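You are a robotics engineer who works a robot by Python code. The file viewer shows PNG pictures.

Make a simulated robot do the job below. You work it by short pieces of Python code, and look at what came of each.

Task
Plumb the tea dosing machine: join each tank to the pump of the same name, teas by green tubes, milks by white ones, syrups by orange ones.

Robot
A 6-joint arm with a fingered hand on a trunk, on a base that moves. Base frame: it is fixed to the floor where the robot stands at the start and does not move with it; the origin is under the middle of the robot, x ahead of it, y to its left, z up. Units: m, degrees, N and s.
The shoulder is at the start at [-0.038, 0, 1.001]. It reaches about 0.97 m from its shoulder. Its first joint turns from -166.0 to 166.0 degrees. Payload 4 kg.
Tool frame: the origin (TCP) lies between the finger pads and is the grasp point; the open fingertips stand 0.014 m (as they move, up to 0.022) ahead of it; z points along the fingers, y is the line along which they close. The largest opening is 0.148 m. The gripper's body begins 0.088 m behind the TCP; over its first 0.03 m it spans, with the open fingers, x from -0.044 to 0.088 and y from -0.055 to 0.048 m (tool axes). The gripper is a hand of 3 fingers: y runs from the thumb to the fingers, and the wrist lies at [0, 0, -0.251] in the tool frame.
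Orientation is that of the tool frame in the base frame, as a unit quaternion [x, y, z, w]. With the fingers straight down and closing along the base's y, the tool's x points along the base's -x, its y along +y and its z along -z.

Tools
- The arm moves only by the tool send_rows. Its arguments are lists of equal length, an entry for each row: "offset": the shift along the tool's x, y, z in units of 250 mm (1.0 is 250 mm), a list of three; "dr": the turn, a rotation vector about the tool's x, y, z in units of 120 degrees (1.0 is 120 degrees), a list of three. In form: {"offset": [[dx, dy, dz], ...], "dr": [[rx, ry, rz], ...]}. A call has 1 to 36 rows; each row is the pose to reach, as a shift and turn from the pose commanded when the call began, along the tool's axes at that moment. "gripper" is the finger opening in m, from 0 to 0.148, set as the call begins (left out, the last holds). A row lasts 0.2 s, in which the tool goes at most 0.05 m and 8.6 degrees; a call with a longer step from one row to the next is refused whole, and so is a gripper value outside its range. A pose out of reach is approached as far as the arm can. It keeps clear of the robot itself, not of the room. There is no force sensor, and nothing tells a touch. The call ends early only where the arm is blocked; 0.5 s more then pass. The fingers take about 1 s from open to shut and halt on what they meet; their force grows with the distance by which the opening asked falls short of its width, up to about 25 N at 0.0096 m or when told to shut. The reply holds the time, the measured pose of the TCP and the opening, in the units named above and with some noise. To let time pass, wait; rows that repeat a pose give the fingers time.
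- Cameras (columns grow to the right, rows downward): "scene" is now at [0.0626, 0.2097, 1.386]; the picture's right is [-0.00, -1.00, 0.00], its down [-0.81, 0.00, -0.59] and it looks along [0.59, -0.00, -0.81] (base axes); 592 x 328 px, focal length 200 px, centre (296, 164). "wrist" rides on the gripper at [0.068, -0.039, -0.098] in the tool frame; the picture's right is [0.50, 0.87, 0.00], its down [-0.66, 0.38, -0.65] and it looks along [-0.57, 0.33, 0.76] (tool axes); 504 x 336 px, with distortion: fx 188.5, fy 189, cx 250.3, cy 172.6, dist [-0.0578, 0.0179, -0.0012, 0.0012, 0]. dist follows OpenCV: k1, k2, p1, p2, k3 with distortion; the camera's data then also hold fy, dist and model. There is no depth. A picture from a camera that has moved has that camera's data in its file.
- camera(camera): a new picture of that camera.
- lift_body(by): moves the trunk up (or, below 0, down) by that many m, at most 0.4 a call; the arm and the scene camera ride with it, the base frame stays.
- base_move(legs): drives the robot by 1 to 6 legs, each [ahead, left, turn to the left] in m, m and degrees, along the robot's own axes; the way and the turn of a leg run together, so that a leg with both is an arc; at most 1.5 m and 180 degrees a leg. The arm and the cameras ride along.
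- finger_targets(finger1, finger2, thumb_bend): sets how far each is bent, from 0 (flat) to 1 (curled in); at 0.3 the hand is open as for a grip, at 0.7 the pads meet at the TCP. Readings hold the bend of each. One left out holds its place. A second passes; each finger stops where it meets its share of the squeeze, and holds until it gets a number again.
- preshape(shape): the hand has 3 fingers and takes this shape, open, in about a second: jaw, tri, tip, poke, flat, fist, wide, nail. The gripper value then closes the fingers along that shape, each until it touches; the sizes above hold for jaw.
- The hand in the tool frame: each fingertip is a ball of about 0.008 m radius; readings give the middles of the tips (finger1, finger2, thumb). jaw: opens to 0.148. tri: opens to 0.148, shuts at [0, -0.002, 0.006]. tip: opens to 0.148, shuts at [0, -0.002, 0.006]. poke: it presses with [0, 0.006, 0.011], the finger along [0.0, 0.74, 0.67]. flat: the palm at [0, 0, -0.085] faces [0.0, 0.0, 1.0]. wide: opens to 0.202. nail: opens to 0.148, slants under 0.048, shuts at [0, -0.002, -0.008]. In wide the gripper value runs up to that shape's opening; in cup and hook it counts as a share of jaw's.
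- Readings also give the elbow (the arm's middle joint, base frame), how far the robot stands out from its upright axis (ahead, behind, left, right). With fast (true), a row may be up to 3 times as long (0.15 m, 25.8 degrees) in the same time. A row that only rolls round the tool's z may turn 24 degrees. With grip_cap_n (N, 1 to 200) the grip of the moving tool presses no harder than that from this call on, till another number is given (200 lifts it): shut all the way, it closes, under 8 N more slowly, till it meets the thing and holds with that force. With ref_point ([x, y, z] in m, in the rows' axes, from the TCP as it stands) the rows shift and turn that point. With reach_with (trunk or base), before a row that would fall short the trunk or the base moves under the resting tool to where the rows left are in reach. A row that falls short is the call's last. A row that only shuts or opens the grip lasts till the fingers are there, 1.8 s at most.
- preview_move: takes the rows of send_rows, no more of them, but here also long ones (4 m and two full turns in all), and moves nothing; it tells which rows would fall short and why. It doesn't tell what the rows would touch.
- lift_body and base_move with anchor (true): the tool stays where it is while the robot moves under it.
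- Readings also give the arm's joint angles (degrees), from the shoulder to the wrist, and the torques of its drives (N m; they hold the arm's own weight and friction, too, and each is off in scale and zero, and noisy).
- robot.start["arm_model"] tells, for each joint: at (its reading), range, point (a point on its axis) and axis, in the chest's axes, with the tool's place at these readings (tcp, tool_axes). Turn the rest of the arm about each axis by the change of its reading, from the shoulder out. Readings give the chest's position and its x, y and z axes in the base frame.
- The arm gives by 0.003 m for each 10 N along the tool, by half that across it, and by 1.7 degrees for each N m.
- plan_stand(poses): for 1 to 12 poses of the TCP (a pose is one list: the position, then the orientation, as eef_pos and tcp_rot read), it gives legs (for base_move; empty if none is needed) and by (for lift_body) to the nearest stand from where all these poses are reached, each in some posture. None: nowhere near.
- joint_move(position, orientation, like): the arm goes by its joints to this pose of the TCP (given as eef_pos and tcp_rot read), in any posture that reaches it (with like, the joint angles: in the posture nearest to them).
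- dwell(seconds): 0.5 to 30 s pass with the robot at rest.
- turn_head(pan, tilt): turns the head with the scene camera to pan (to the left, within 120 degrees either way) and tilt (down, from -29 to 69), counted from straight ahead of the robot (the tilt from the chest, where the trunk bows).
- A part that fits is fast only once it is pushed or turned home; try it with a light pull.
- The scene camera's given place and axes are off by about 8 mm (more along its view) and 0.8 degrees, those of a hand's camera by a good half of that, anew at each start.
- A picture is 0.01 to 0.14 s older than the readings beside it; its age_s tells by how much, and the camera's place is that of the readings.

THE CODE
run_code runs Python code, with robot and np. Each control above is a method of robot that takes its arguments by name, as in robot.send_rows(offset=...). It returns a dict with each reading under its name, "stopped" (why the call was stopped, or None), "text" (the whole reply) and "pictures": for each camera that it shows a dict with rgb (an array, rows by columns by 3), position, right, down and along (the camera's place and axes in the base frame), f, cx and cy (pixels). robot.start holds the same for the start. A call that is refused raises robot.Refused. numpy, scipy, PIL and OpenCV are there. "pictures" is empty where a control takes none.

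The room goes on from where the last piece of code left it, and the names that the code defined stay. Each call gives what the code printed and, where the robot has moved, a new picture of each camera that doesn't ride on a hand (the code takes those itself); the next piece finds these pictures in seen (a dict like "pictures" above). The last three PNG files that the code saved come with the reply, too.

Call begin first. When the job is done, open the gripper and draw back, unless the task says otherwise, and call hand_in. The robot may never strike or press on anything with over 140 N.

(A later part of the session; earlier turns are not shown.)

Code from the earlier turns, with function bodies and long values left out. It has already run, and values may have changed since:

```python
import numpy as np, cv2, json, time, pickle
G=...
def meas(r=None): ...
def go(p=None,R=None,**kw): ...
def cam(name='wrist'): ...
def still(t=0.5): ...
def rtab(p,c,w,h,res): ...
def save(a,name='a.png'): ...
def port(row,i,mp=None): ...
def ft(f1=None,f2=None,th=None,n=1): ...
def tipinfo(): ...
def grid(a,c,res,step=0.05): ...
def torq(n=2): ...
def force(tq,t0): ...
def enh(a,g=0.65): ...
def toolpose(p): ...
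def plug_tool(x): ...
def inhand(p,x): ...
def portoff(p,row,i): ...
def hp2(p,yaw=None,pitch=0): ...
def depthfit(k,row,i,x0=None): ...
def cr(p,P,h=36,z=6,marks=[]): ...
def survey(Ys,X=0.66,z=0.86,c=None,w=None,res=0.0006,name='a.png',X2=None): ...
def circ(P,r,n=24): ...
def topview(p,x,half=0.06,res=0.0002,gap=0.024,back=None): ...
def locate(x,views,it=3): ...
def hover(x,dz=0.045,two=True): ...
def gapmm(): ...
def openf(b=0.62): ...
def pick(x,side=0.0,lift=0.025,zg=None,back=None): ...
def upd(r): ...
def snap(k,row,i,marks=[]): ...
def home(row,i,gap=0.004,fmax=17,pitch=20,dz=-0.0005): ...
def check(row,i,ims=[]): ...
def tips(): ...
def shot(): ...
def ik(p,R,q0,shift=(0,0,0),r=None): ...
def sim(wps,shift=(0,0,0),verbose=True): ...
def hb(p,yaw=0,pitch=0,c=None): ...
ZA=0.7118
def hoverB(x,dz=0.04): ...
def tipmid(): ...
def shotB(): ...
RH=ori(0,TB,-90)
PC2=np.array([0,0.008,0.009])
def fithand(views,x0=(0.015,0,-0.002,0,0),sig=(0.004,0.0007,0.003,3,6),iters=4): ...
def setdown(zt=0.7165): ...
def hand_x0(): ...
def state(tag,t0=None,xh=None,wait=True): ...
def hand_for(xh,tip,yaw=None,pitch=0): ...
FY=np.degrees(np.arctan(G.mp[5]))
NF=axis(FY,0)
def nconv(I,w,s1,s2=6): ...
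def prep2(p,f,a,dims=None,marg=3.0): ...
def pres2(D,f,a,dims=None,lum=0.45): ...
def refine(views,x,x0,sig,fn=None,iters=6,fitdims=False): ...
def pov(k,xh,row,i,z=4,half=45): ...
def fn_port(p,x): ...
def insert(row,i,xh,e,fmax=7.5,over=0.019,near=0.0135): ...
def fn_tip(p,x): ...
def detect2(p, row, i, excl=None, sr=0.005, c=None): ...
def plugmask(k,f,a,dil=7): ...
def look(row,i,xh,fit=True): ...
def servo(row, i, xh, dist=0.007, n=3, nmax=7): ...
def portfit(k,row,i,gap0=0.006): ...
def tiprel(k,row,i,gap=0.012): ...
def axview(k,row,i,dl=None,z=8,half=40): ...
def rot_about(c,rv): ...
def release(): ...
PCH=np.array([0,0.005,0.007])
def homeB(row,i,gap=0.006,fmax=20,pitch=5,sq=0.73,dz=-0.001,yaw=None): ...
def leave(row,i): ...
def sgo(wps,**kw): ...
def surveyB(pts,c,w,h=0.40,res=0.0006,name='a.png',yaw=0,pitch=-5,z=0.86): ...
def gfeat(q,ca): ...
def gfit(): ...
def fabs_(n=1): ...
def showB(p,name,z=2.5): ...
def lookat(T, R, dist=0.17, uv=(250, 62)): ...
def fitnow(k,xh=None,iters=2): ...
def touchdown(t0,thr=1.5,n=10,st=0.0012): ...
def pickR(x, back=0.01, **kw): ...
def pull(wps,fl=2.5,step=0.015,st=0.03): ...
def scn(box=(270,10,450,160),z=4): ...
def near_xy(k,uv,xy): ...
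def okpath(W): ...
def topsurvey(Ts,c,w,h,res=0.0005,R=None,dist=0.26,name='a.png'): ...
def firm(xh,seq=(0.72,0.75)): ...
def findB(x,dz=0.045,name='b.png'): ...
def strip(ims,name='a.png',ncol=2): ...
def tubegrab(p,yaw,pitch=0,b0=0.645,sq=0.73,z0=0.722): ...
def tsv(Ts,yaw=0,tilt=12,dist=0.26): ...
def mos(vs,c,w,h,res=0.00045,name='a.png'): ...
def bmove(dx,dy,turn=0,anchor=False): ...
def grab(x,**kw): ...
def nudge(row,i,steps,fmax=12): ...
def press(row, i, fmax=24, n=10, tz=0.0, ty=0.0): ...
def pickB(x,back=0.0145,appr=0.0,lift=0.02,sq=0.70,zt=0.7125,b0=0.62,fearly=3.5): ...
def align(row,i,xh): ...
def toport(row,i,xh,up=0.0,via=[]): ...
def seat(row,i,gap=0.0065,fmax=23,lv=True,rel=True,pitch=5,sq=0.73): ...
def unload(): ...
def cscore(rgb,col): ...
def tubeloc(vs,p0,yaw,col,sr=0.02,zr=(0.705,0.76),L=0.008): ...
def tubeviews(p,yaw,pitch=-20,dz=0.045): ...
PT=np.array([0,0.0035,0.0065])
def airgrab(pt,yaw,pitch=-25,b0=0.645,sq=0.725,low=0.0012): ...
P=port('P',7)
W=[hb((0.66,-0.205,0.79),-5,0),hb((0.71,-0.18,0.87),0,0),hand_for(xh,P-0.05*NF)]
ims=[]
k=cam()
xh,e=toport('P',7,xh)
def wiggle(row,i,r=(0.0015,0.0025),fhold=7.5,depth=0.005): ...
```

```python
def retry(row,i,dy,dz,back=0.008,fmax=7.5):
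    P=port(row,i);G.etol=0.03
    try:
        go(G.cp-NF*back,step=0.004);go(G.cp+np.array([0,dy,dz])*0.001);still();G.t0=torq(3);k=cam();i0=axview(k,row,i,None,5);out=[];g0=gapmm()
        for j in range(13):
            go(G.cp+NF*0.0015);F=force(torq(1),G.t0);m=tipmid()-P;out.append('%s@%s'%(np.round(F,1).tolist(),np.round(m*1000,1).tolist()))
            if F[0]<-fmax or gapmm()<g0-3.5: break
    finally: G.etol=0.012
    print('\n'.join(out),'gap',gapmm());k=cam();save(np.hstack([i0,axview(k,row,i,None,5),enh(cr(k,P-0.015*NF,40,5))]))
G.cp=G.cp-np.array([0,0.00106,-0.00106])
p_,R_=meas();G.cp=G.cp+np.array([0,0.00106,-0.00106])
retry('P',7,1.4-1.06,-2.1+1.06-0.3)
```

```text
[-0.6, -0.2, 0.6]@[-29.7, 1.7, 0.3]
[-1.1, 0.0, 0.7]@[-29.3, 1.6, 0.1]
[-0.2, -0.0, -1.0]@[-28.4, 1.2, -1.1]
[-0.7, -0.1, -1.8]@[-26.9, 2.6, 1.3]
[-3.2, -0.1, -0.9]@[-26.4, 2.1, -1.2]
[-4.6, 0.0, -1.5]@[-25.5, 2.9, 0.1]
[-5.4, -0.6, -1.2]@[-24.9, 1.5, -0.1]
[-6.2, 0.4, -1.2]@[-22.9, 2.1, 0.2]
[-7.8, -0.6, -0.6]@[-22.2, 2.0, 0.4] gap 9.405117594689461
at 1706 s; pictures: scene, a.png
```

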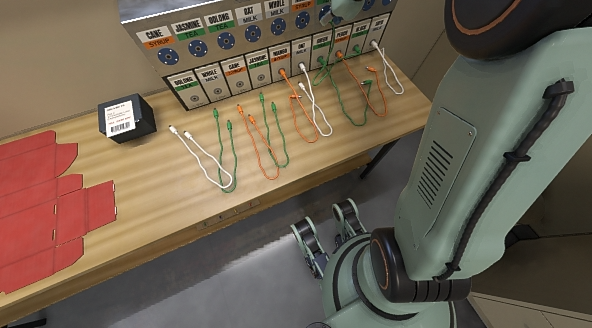

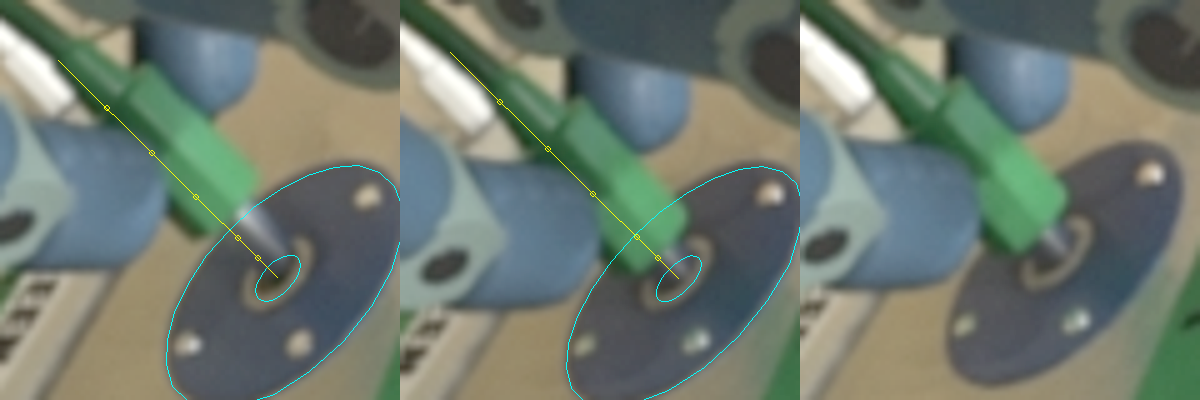

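```python
def seat(row,i,gap=0.0065,fmax=23,lv=True,rel=True,pitch=5,sq=0.73,dz=0.001,tz=0.0012):
    P=port(row,i)
    if rel: release()
    k=cam();i0=axview(k,row,i,None,4.5)
    g=P-NF*(gap+0.023+0.009)+[0,0,dz]
    go(G.cp-NF*0.006);sgo([hb(g,FY,pitch,PCH)],step=0.006);still()
    k=cam();d=detect2(k,row,i,plugmask(k,P-NF*gap,NF,9))
    if d and d[1]>0.7:
        tp,tR=toolpose(k);e=tp+tR@PCH-(g+d[0]);go(G.cp-0.7*np.array([0,e[1],e[2]]))
    G.t0=torq(3);ft(0.69,0.69);ft(sq,sq,None,2);k=cam();m,dl=tiprel(k,row,i,gap);i1=axview(k,row,i,dl,4.5);print('closed',(m*1000).round(1),'gap %.1f'%gapmm(),force(torq(1),G.t0).round(1))
    im=press(row,i,fmax,n=20,tz=tz)
    m=((tipmid()-P)*1000);strip([i0,i1]+im,'a.png',4)
    if lv and -33.0<m[0]<-25:
        G.etol=0.035
        try: leave(row,i)
        finally: G.etol=0.012
nudge('P',7,[(1,-0.6,0),(1,-0.4,0),(1,0,0)],fmax=10.5)
seat('P',7,0.0055)
```

```text
(1, -0.6, 0) [-9.1 -0.3 -0.9] [-22.1   1.    0. ] 8.9
(1, -0.4, 0) [-9.6  0.1 -0.9] [-21.8   1.1  -0.2] 8.9
(1, 0, 0) [-9.6 -0.6 -0.2] [-21.7   1.5  -0.2] 8.9
closed [-38.2  -1.7   2. ] gap 1.4 [-1.8  0.4 -0.5]
[-4.2, 0.1, -0.7]@[-38.3, -1.9, 3.2] g1
[-7.7, 0.2, 0.1]@[-38.6, -0.3, 1.6] g2
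[-8.0, 0.2, -0.3]@[-35.7, -1.2, 1.1] g1
[-11.1, 0.4, -0.1]@[-36.4, -1.8, 0.4] g0
[-12.2, -0.5, -0.3]@[-36.1, 0.7, 1.4] g1
[-14.5, -2.4, -0.6]@[-34.2, 1.9, 2.4] g1
[-18.8, -0.7, -0.5]@[-33.5, 2.9, 1.6] g5
[-16.1, 1.9, -0.3]@[-30.9, 4.1, 3.0] g3
[-13.5, 2.4, 3.2]@[-30.6, 2.8, 2.5] g3
[-15.6, 4.6, 4.8]@[-30.8, -0.6, -0.0] g3
[-18.4, 4.5, 5.0]@[-31.3, 0.9, -0.3] g2
[-18.2, 6.2, 3.7]@[-29.2, -0.1, 0.7] g2
[-22.3, 5.9, 4.2]@[-30.0, -0.0, 0.2] g2
[-21.3, 4.7, 2.3]@[-30.3, 0.2, -0.2] g2
[-22.1, 5.1, 3.1]@[-30.2, 0.2, -0.0] g2
[-18.6, 5.8, 1.3]@[-31.0, -1.1, -0.0] g2
[-21.3, 4.6, 0.5]@[-30.1, -0.2, -0.6] g1
[-20.6, 2.9, -0.4]@[-30.4, -0.5, -0.8] g2
[-20.0, 2.5, -1.2]@[-30.7, 0.0, 1.4] g2
[-20.0, 4.4, 0.2]@[-30.7, -0.1, 1.5] g2
at 1736 s; pictures: scene, a.png, b.png
```

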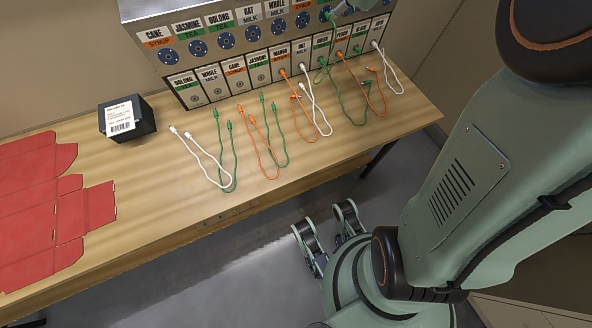

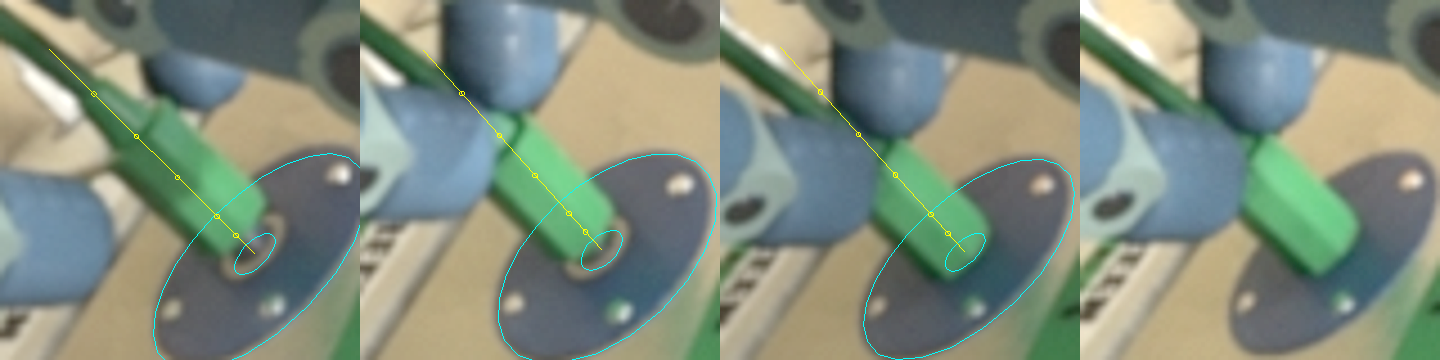

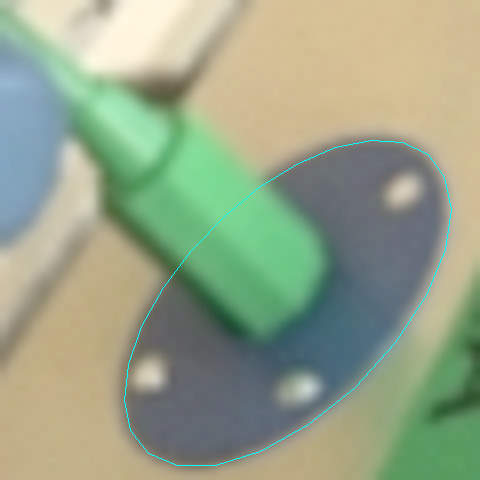

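```python
sgo([hb((0.70,-0.22,0.98),10,-5),hb((0.66,-0.33,0.93),10,-5)])
vs=tsv([(0.70,-0.36),(0.60,-0.30)])
mos(vs,(0.66,-0.28,0.709),0.40,0.36,res=0.00045);save(scn((280,0,450,150),5),'b.png')
```

```text
at 1741 s; pictures: scene, a.png, b.png
```

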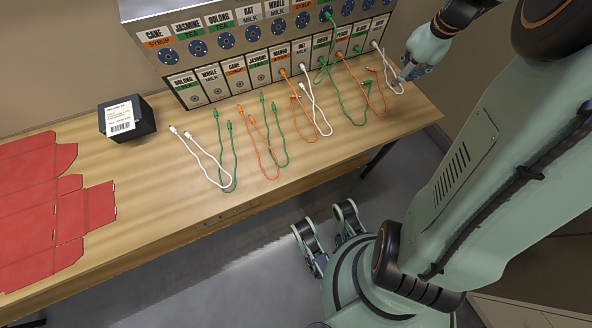

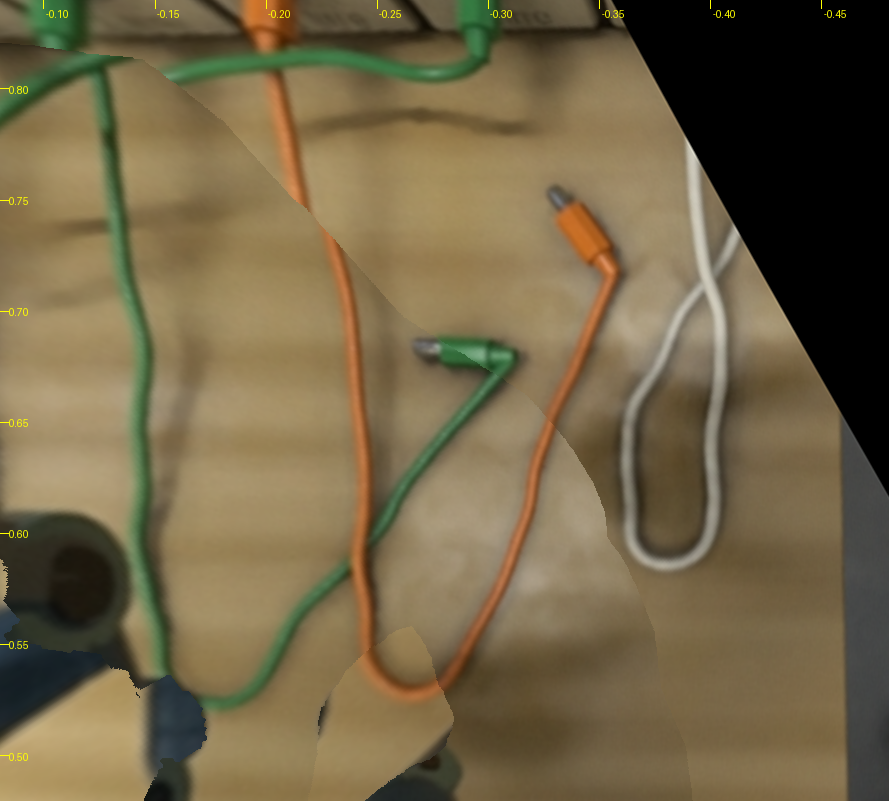

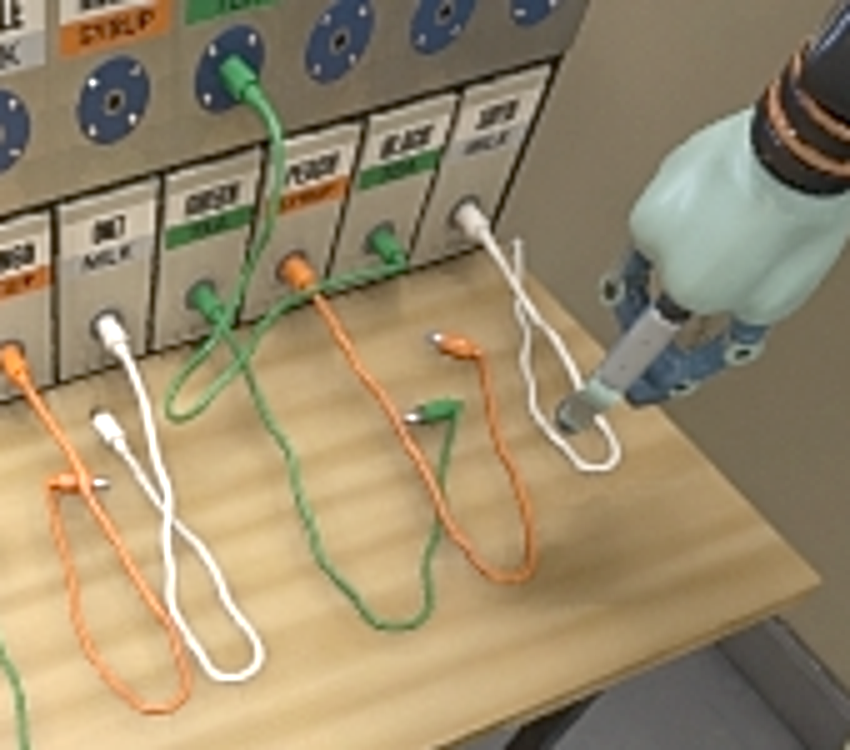

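```python
sgo([hb((0.71,-0.36,0.80),30,-5)])
xh=grab([0.746,-0.335,ZA,35,0])
P=port('P',10);G.ims=[]
W=[(G.cp+[0,0,0.04],G.cR),hb((0.735,-0.375,0.85),10,0),hand_for(xh,P-0.05*NF)]
print(sim(W+[hand_for(xh,P+0.02*NF)]),okpath(W+[hand_for(xh,P+0.02*NF)]))
```

```text
plug [ 0.7431 -0.336   0.7115 35.9714 -0.1717] 0.94
down 0.7136 [ 0.7309 -0.3454  0.7139] [-0.  -0.   1.7]
shut r [12.1 16.5 27.1] z [  9.    9.2 -37.9] gap 10.2 mid [-2.2  5.8  9.1] bend [0.66, 0.65, 1.0] [-0.  -1.3  2.4]
up plug [16.4  3.5 -2. ] [ 4.  -3.6] tips [1.4 2.6 0.9] rel z -3.0 gap 11.9 [-0.2 -0.  -0.7] cost 0.78
sq 0.72 plug [16.7  1.4 -0.3] [ 0.9 -1.5] tips [2.3 0.1 3.4] rel z -3.7 gap 10.0  cost 0.76
sq 0.75 plug [17.1  0.5  2.9] [0.6 0.3] tips [ 2.9 -0.7  5.6] rel z -2.7 gap 7.8  cost 0.75
r [12.9 11.3 27.8] z [  7.1   6.1 -39.5] gap 7.8 mid [0.7 2.2 6.6] bend [0.67, 0.68, 1.0]
sim ok True end [ 44.  36.   0.  50.  41.  58. 125.] margin [115.  76.  99.  48. 107.  46.  47.] min|q6| 55.0 maxstep 6.0 E 0.0
True True
at 1762 s; pictures: scene, b.png, a.png
```

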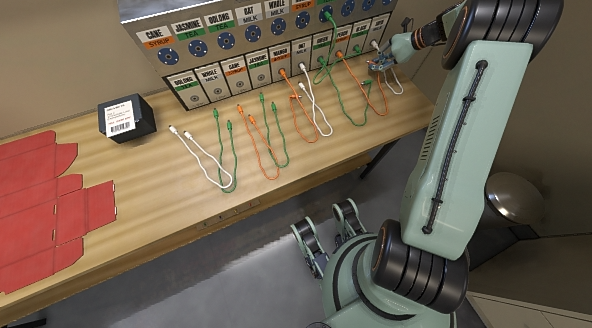

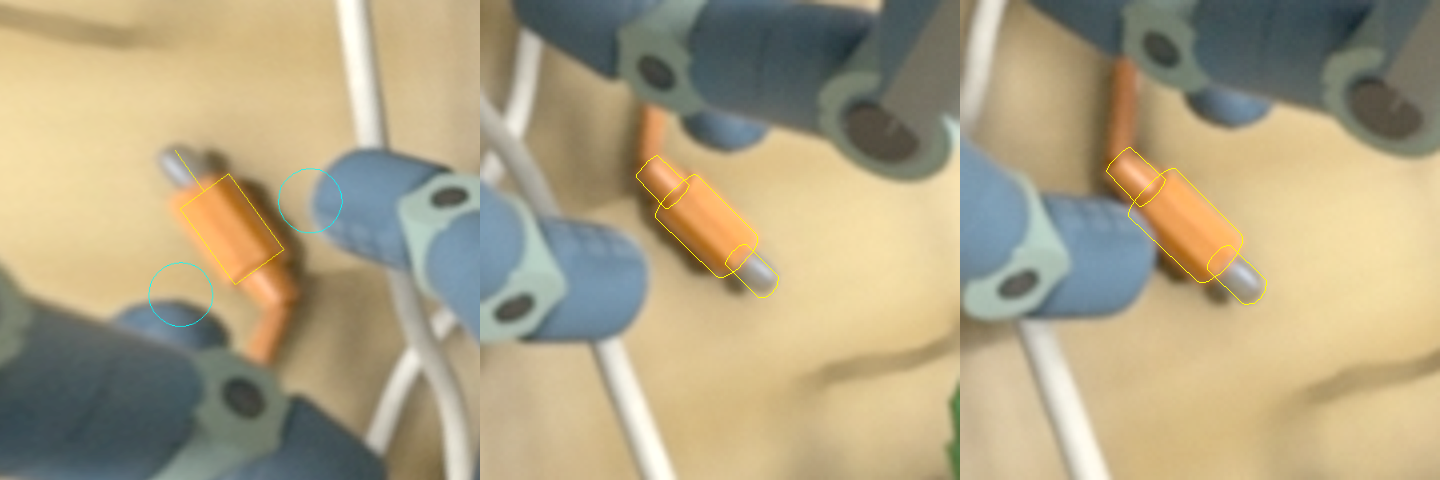

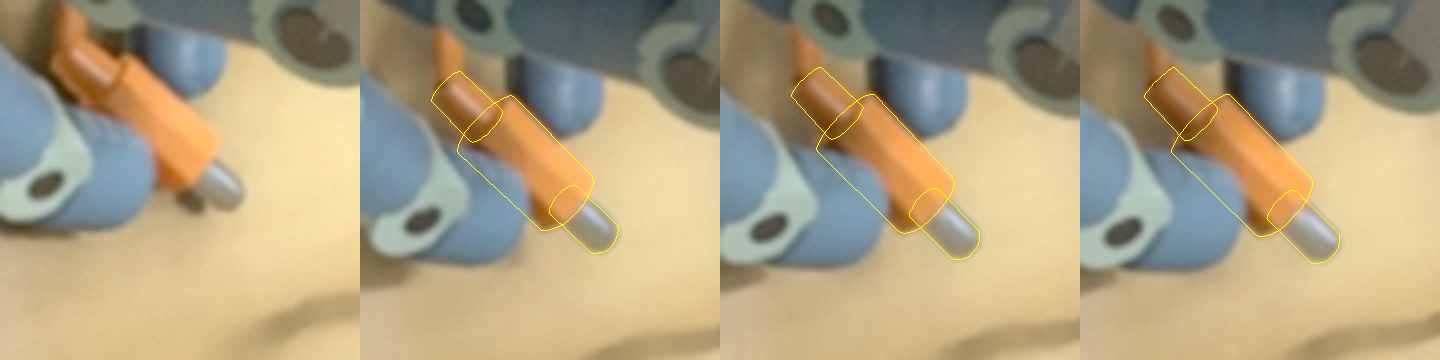

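```python
def fitp(k,xh,pitch):
    T=np.array(k['tips']);mid=RH@((T[0]+T[1])/2-PC2)
    x0=np.array((xh[0],mid[1],mid[2]-0.0025,xh[3],pitch));G.usefm=True;sg=(0.005,0.001,0.003,5,0.15)
    return refine([k],np.r_[xh[:4],pitch],x0,sg,fn=inhand,iters=4)
def align(row,i,xh):
    P=port(row,i);G.dl=np.zeros(3);X=[];G.ims=[];x_in=np.array(xh);K=[]
    for d,dz in ((0.030,0.002),(0.022,-0.001),(0.016,0.0)):
        xm=np.mean(X+[x_in],0)
        sgo([hand_for(xm,P+G.dl-d*NF+[0,0,dz])],step=0.012);still()
        k,xh,e=look(row,i,xh);X.append(xh);K.append(k)
    G.ims.append(pov(k,xh,row,i))
    pn=np.mean([v[4] for v in X]);pit=(pn+x_in[4])/2 if abs(pn-x_in[4])<7 else pn
    Xp=[fitp(k_,x_,pit) for k_,x_ in zip(K,X)];xm=np.mean(Xp[1:],0);print(' mean',(xm[:3]*1000).round(1),xm[3:].round(1))
    sgo([hand_for(xm,P+G.dl-0.010*NF)],step=0.01);still()
    C=[]
    for it in range(3):
        k,_,e=look(row,i,xm,fit=False);C.append(G.cp-e);c=np.mean(C,0)
        go(c-NF*(0.0085,0.007,0.007)[it]);still()
    G.ims.append(pov(k,xm,row,i));G.klast=k
    return xm,np.array([-0.007,0,0])
xh,e=toport('P',10,xh,0.04,[hb((0.735,-0.375,0.85),10,0)])
r_=insert('P',10,xh,e,fmax=7.5)
```

```text
sim ok True end [ 45.  34.   0.  53.  42.  57. 124.] margin [115.  76.  99.  51. 107.  46.  48.] min|q6| 55.0 maxstep 5.0 E 0.0
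 hand [16.6 -0.4  3.6] [1.5 1.1] port ([0.6, -1.3], 0.9, 1.0) tip-port [-32.7  -2.3   4.9] axis [1.8 1. ] gap 7.8
 hand [16.6 -0.5  3.5] [2.  0.6] port ([0.3, 0.4], 0.89, 1.0) tip-port [-22.9   0.1  -1.3] axis [ 1.8 -0.1] gap 7.8
 hand [17.2  0.4  2.4] [ 2.1 -0. ] port ([-0.5, 0.1], 0.9, 0.98) tip-port [-16.8   0.9  -0.9] axis [ 1.8 -0.6] gap 7.8
 mean [17.1  0.2  2.5] [1.9 0.4]
 hand [17.1  0.2  2.5] [1.9 0.4] port ([-0.0, 0.1], 0.89, 0.9) tip-port [-11.2  -1.4   0.1] axis [0.9 0.1] gap 7.8
 hand [17.1  0.2  2.5] [1.9 0.4] port ([-0.1, 0.9], 0.87, 0.88) tip-port [-7.8  0.2 -1.2] axis [0.9 0.1] gap 7.8
 hand [17.1  0.2  2.5] [1.9 0.4] port ([-0.4, 0.6], 0.88, 0.86) tip-port [-6.9 -0.2 -0.4] axis [0.9 0. ] gap 7.8
-4.0:[-0.3, -0.1, 0.2] -2.5:[-0.0, 0.3, 0.2] -1.0:[-0.2, 0.2, 0.6] 0.5:[-0.3, 0.3, -0.6] 2.0:[-0.9, 0.3, -0.8] 3.5:[-1.6, 0.4, -1.2] 5.0:[-2.1, 1.1, -0.8] 6.5:[-3.8, 0.7, -0.7] 8.0:[-3.6, 0.5, -0.4] 9.5:[-3.4, 0.2, -1.1] 11.0:[-6.5, 1.0, -0.2] 12.5:[-6.2, -0.1, -1.1] 14.0:[-8.4, 0.3, -0.4]
gap 5.4 [-0.7 -0.4] [-2.5  3.4] tips [-18.9   0.8   2.1] r [14.7 13.3 27.8] z [  7.    5.3 -39.5] gap 10.4 mid [0.7 4.7 6.2] bend [0.66, 0.67, 1.0]
at 1783 s; pictures: scene, c.png, a.png
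```

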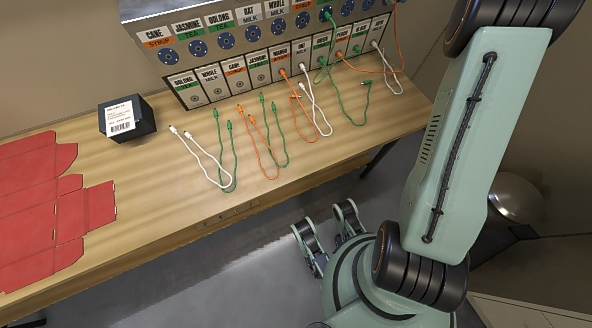

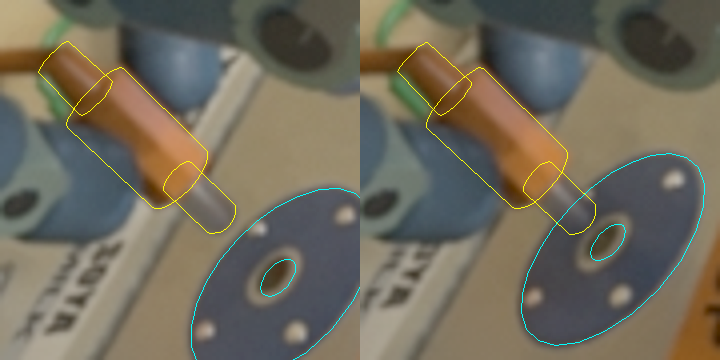

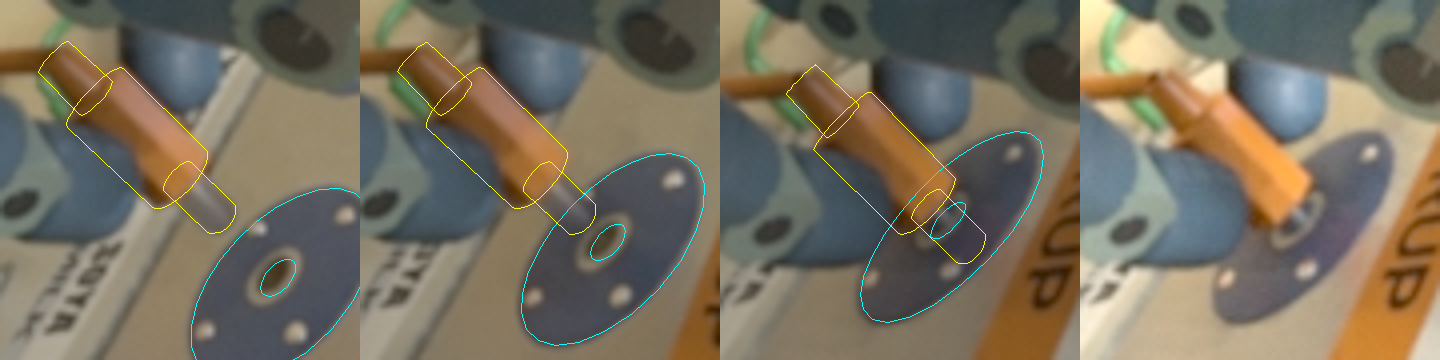

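```python
seat('P',10,0.0055)
```

```text
closed [-37.6  -0.4   5.1] gap -0.2 [-2.6 -0.  -0.8]
[-4.5, -0.7, -0.4]@[-37.5, 0.5, 4.0] g-0
[-7.0, -0.4, -0.5]@[-37.3, 1.7, 1.2] g-0
[-8.9, 0.0, -0.3]@[-37.3, -0.3, -0.4] g0
[-10.7, -0.1, -0.5]@[-35.9, -0.5, 1.2] g1
[-12.4, -0.4, -0.5]@[-37.1, -0.0, 1.1] g1
[-10.4, -0.7, -0.0]@[-33.1, 0.4, 1.7] g1
[-10.6, -1.8, 0.4]@[-31.6, -0.0, 0.4] g1
[-12.9, 0.1, -0.2]@[-31.3, 0.7, 0.3] g1
[-15.3, 0.4, 0.3]@[-29.9, 0.0, 1.9] g1
[-17.3, -0.0, 0.4]@[-30.8, -0.6, 1.4] g0
[-20.3, -0.8, 1.9]@[-30.7, 0.4, 1.7] g0
[-20.5, -0.1, 2.3]@[-30.7, 0.1, 1.4] g0
[-20.4, 0.8, 1.3]@[-30.7, 0.5, 1.7] g1
[-19.2, -0.1, 2.2]@[-30.3, -0.0, 1.3] g0
[-23.6, 0.1, 3.4]@[-30.5, 0.4, 1.1] g1
[-23.1, 0.1, 3.0]@[-30.7, -0.1, 0.6] g1
[-20.5, -0.8, 0.9]@[-30.5, -0.1, 0.8] g1
[-21.8, -0.6, 1.6]@[-30.4, -0.1, 0.9] g1
at 1808 s; pictures: scene, a.png, b.png
```

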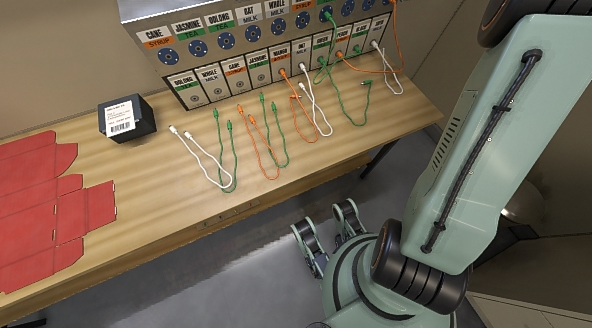

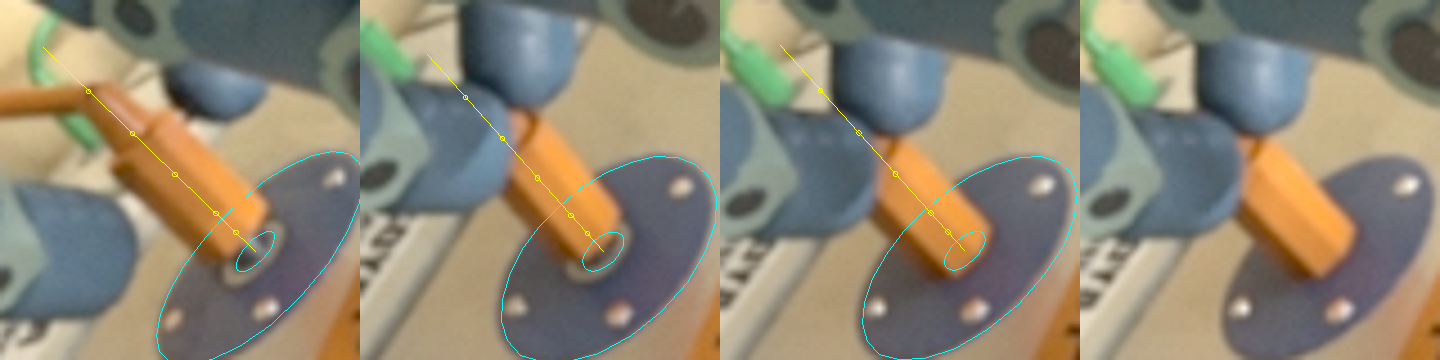

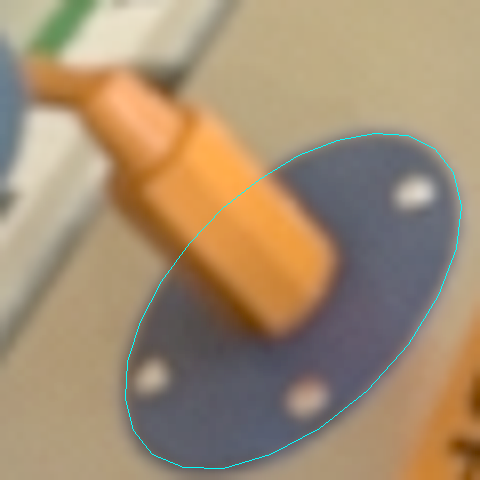

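```python
sgo([hb((0.68,-0.39,0.97),10,-5),hb((0.60,-0.36,0.93),20,-10)])
vs=tsv([(0.62,-0.33)]);vs+=tsv([(0.70,-0.40)],dist=0.30)
showB(vs[-1],'a.png',2.2);sgo([hb((0.55,-0.45,1.0),30,-10)]);save(scn((280,0,450,150),6),'b.png')
```

```text
at 1815 s; pictures: scene, a.png, b.png
```

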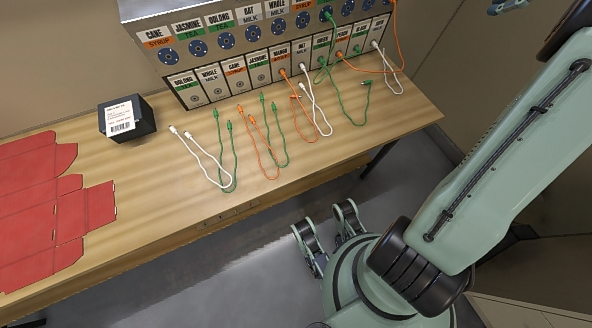

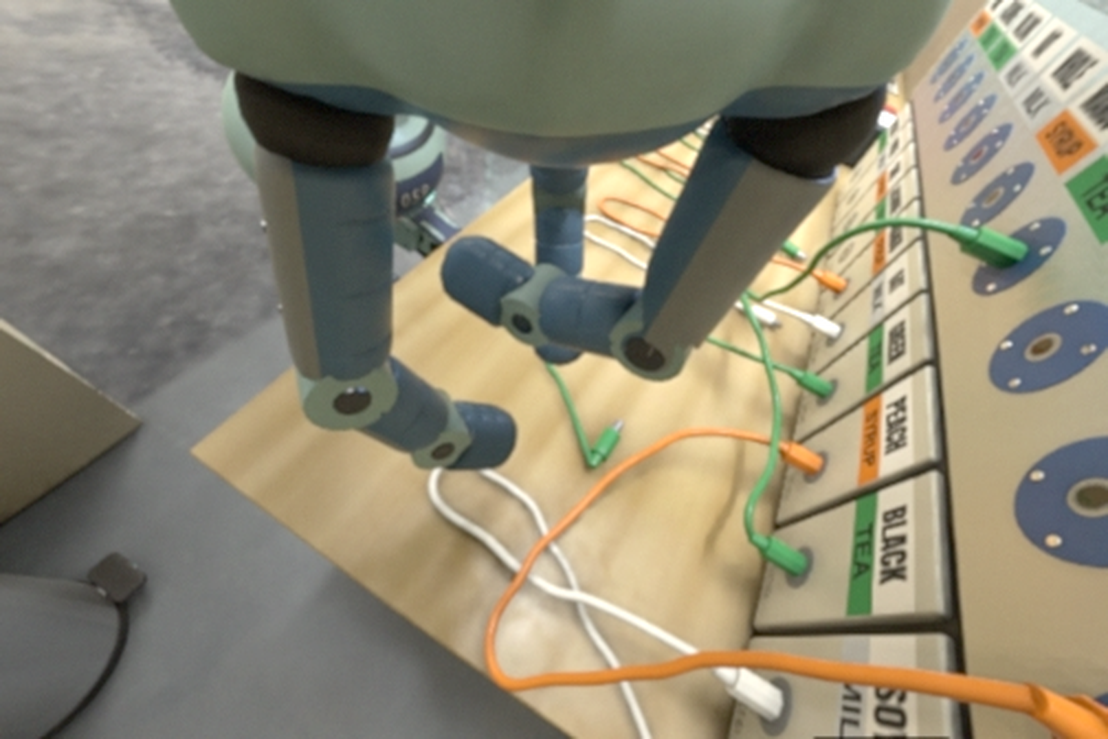

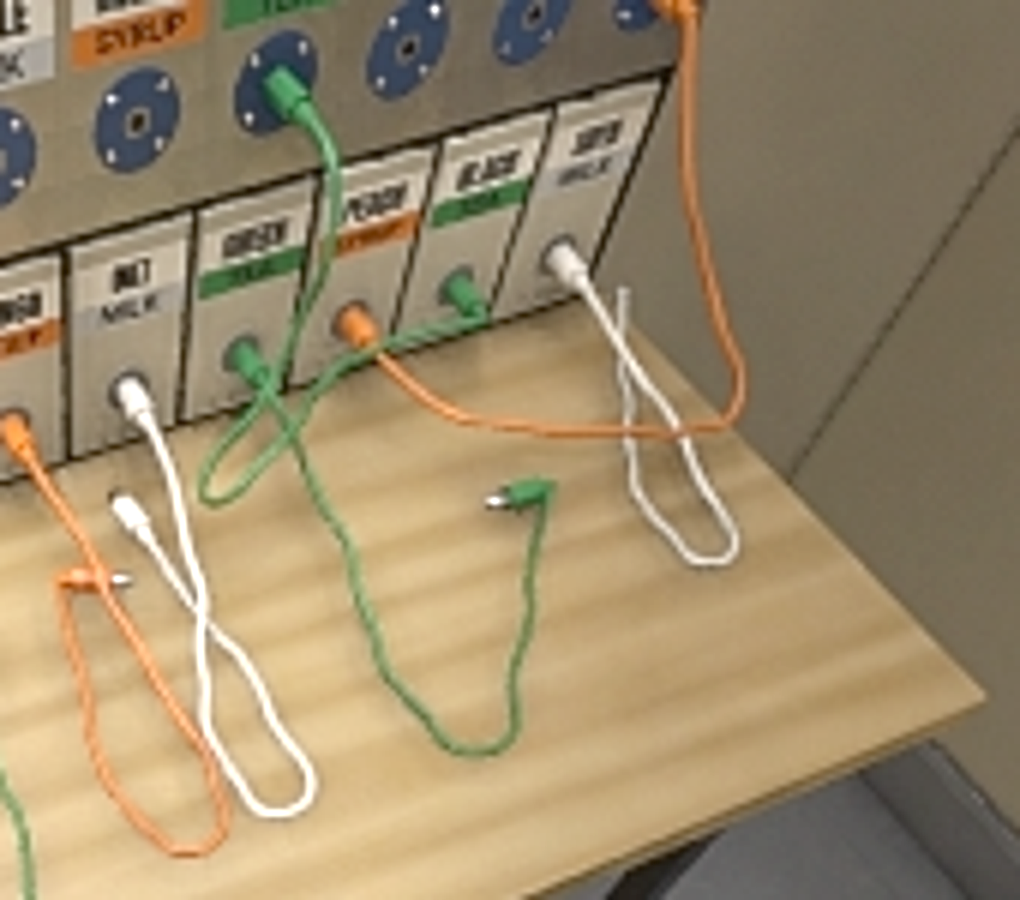

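```python
ft(0.63,0.63)
sgo([hb((0.60,-0.30,0.84),0,-25)])
vs=tubeviews((0.645,-0.283,0.712),-25,-25)
pt,yw=tubeloc(vs,(0.648,-0.286),-35,'g',zr=(0.7065,0.72));print(G.last['joint angles'])
```

```text
tube 0.65 [ 0.6466 -0.288   0.7191] (-45, 0)
[33.7, 13.5, 0.0, 105.1, 16.4, 35.5, 161.4]
at 1820 s; pictures: scene, a.png
```

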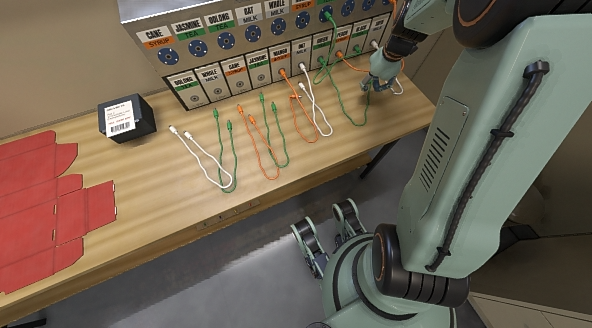

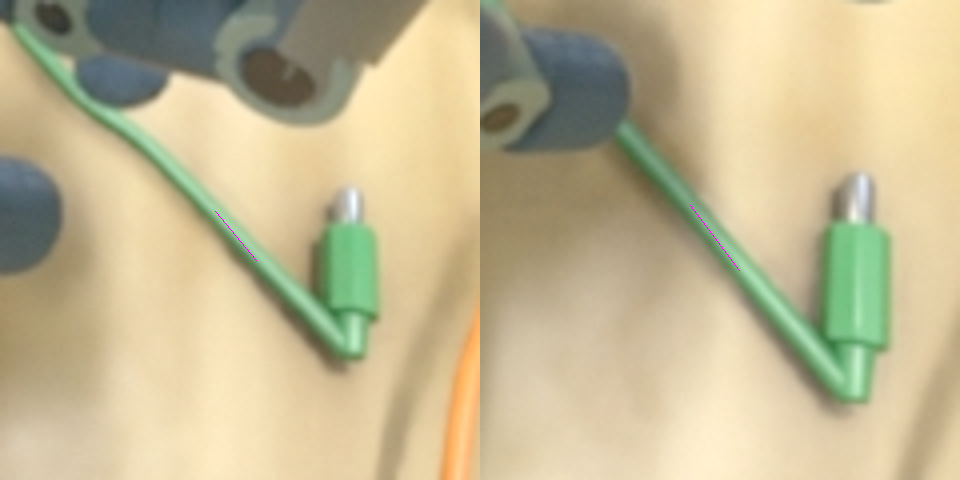

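```python
pt,yw=tubeloc(vs,(0.648,-0.286),-35,'g',zr=(0.7095,0.713))
def tablegrab(pt,yaw,pitch=-25,b0=0.64,sq=0.725):
    G.ims=[];ft(b0,b0);g=np.array([pt[0],pt[1],0.722])
    sgo([hb(g+[0,0,0.025],yaw,pitch,PT)],step=0.02);t0=torq(2);G.t0=t0
    go(*hb(g,yaw,pitch,PT),step=0.007);F=force(torq(2),t0)
    if np.linalg.norm(F)>3.5: shotB();save(np.hstack(G.ims));raise RuntimeError('touch early %s'%F)
    g[2]=0.7185;go(*hb(g,yaw,pitch,PT))
    for i in range(7):
        g[2]-=0.0012;go(*hb(g,yaw,pitch,PT));F=force(torq(2),t0)
        if F[2]>1.5: break
    print('down',g.round(4),tipmid().round(4),F.round(1));shotB()
    ft(0.672,0.672)
    for i in range(3):
        F=force(torq(2),t0)
        if F[2]>1.5: break
        g[2]-=0.001;go(*hb(g,yaw,pitch,PT))
    ft(sq,sq,None,2);print(F.round(1),tipinfo(),tipmid().round(4));shotB()
    go(G.cp+[0,0,0.02],step=0.007);still();shotB();print('gap',round(gapmm(),1));save(np.hstack(G.ims),'b.png')
tablegrab(pt,-25)
sgo([hb((0.64,-0.27,0.775),-10,-20,PT)],step=0.012);still(1);showB(cam(),'a.png',2);print(gapmm())
```

```text
tube 0.6 [ 0.6483 -0.2856  0.7123] (-45, 0)
down [ 0.6483 -0.2856  0.7149] [ 0.6428 -0.2834  0.7146] [-0.1  0.7  2.4]
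[1.2 0.1 2.4] r [ 7.2  8.4 28.1] z [  5.    3.8 -41.3] gap -0.6 mid [-0.6  1.3  4.4] bend [0.71, 0.7, 1.0] [ 0.6512 -0.2846  0.7164]
gap -1.8
-1.8172640157126239
at 1837 s; pictures: scene, b.png, a.png
```

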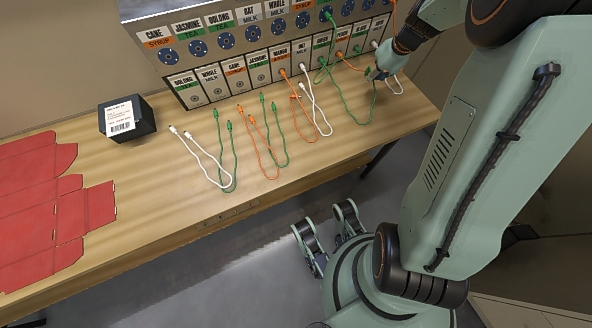

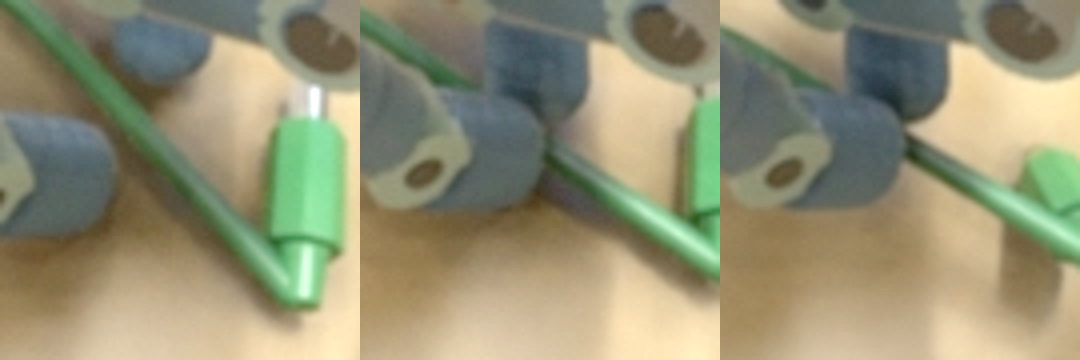

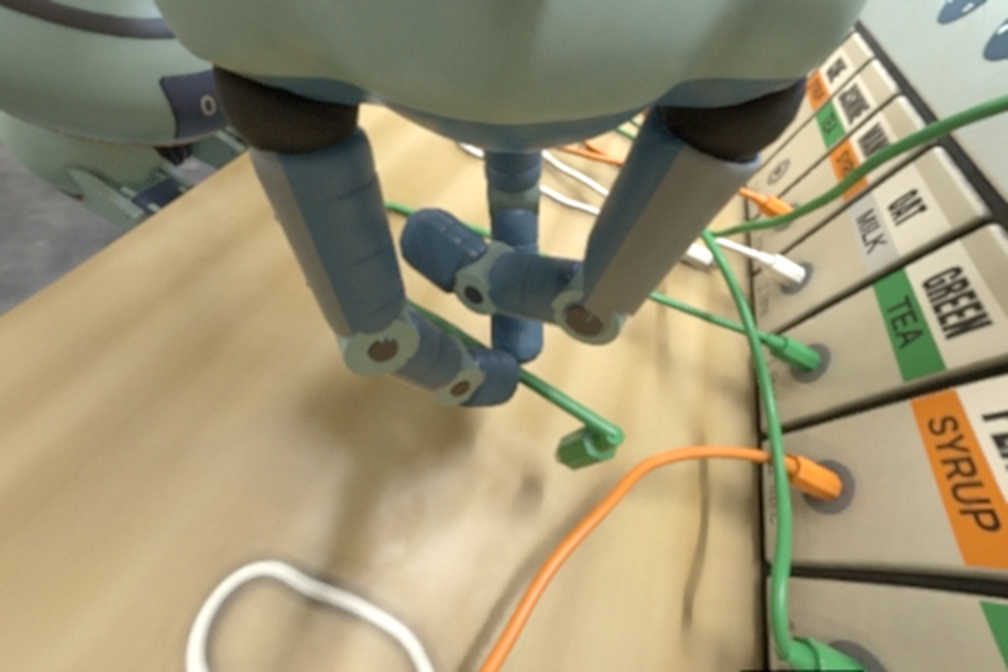

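```python
G.ims=[]
W=[hb((0.645,-0.265,0.757),0,-20,PT),hb((0.62,-0.27,0.738),0,-20,PT),hb((0.595,-0.275,0.720),0,-20,PT)]
print(okpath(W))
for w in W:
    sgo([w],step=0.008);still(0.5);shotB()
ft(0.68,0.68);ft(0.645,0.645);still();shotB();save(np.hstack(G.ims),'b.png');go(G.cp+[0,0,0.05],step=0.012);openf(0.62)
sgo([hb((0.63,-0.30,0.80),0,-10)]);still();k=cam();c=(0.66,-0.28,0.711);save(np.array(grid(rtab(k,c,0.16,0.16,0.0003),c,0.0003,0.02)))
```

```text
True
at 1850 s; pictures: scene, b.png, a.png
```

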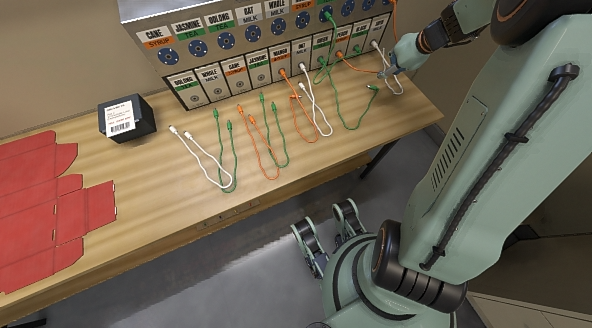

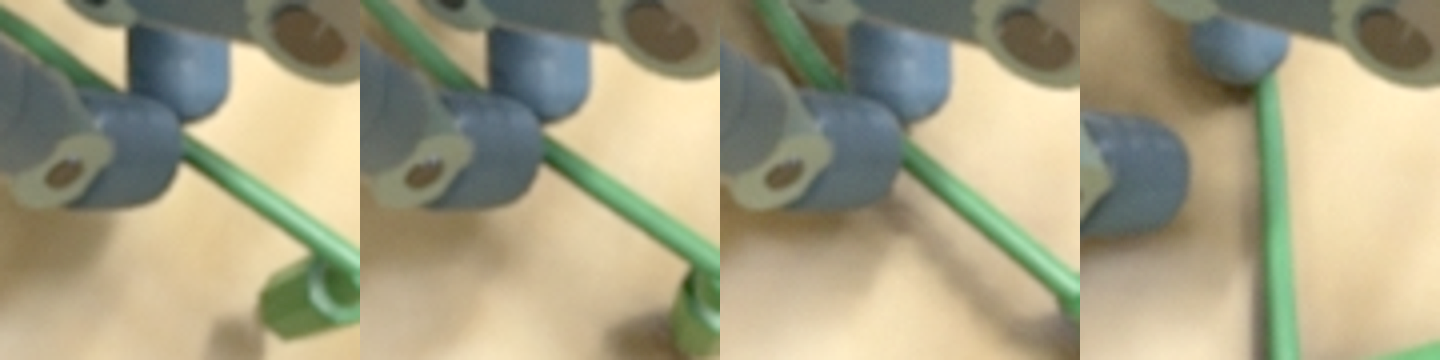

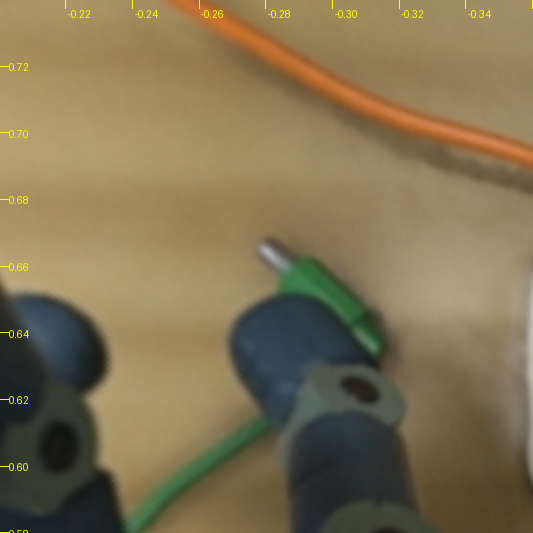

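```python
xh=grab([0.657,-0.289,ZA,47,0])
```

```text
plug [ 0.6567 -0.2891  0.712  48.4344 -0.1702] 0.98
down 0.7148 [ 0.648  -0.3001  0.7147] [ 0.3 -0.1  0.8]
shut r [17.7 11.1 28.9] z [  8.4   9.6 -38.4] gap 10.9 mid [3.4 5.  9. ] bend [0.64, 0.67, 1.0] [-0.   0.5  1.5]
up plug [15.9 -2.3  0.1] [0.8 9.9] tips [ 2.3 -3.4  1.9] rel z -1.8 gap 10.9 [ 0.2  0.2 -0.5] cost 0.88
sq 0.72 plug [16.   1.7  0.9] [ 2.7 11. ] tips [2.2 0.6 1.7] rel z -0.8 gap 10.3  cost 0.87
sq 0.75 plug [17.2  2.7  2.6] [ 1.3 16.4] tips [2.9 1.5 5. ] rel z -2.4 gap 10.3  cost 0.90
r [11.8 14.9 29. ] z [  6.    8.1 -41. ] gap 10.3 mid [-1.5  2.6  7. ] bend [0.68, 0.66, 1.0]
at 1869 s; pictures: scene, b.png, a.png
```

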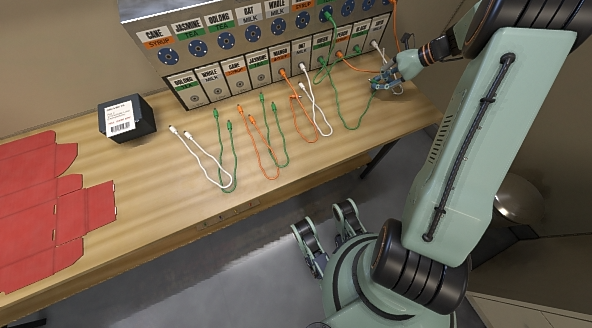

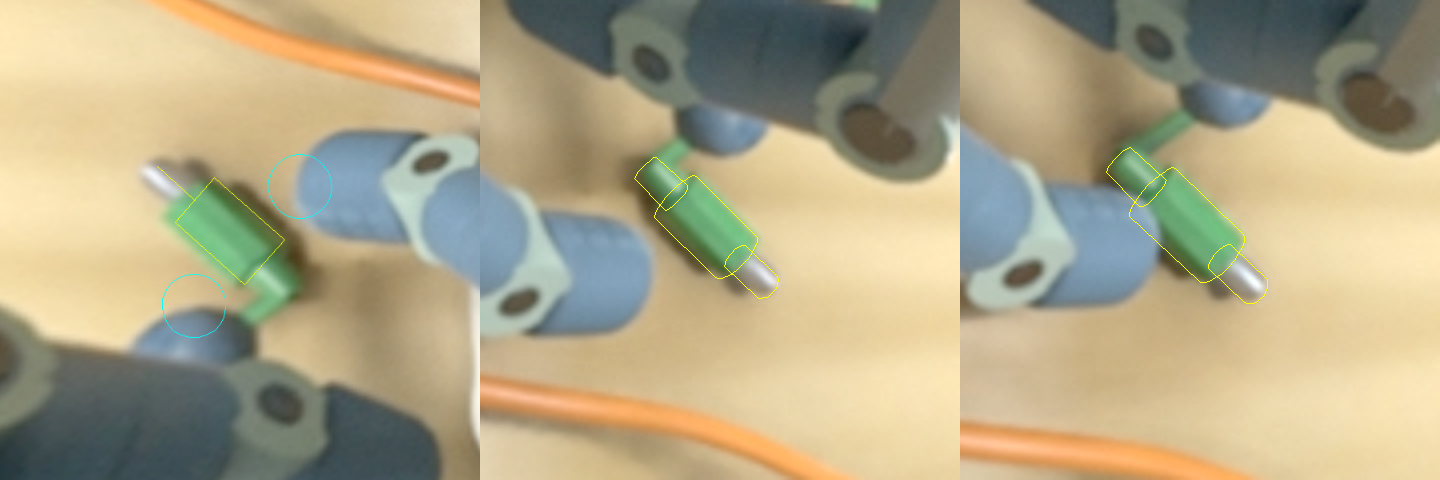

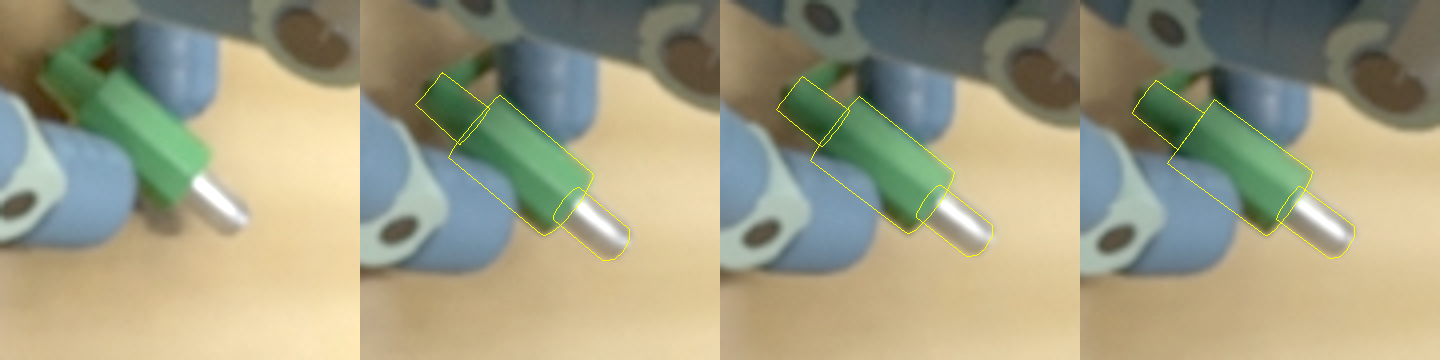

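```python
def level(xh,p,yaw,pitch=0,thr=3.0):
    G.ims=[];g=np.array([p[0],p[1],0.735]);sgo([hb(g,yaw,pitch)],step=0.012);xh=state('pre',None,xh);t0=torq(2)
    g[2]=0.717;go(*hb(g,yaw,pitch),step=0.006)
    for i in range(9):
        g[2]-=0.0012;go(*hb(g,yaw,pitch));F=force(torq(2),t0)
        if F[2]>thr: break
    print(g.round(4),tipmid().round(4),F.round(1));shotB()
    go(G.cp+[0,0,0.02],step=0.007);x2=np.array(xh);x2[4]=0;xh=state('lev',None,x2);print(tipinfo());save(np.hstack(G.ims));return xh
xh=level(xh,(0.65,-0.285),-5,0,thr=4)
```

```text
pre plug [16.9  2.3  2.9] [ 4.5 11.6] tips [2.9 1.5 5. ] rel z -2.0 gap 10.3  cost 0.83
[ 0.65   -0.285   0.7086] [ 0.6555 -0.2838  0.7134] [ 3.  -1.   4.1]
lev plug [16.5  1.7  4.4] [ 2.9 11. ] tips [2.9 1.1 5.2] rel z -0.8 gap 10.8  cost 0.78
r [12.4 14.7 28.4] z [  5.9   7.9 -41.3] gap 10.8 mid [-1.2  2.4  6.9] bend [0.68, 0.66, 1.0]
at 1881 s; pictures: scene, a.png
```

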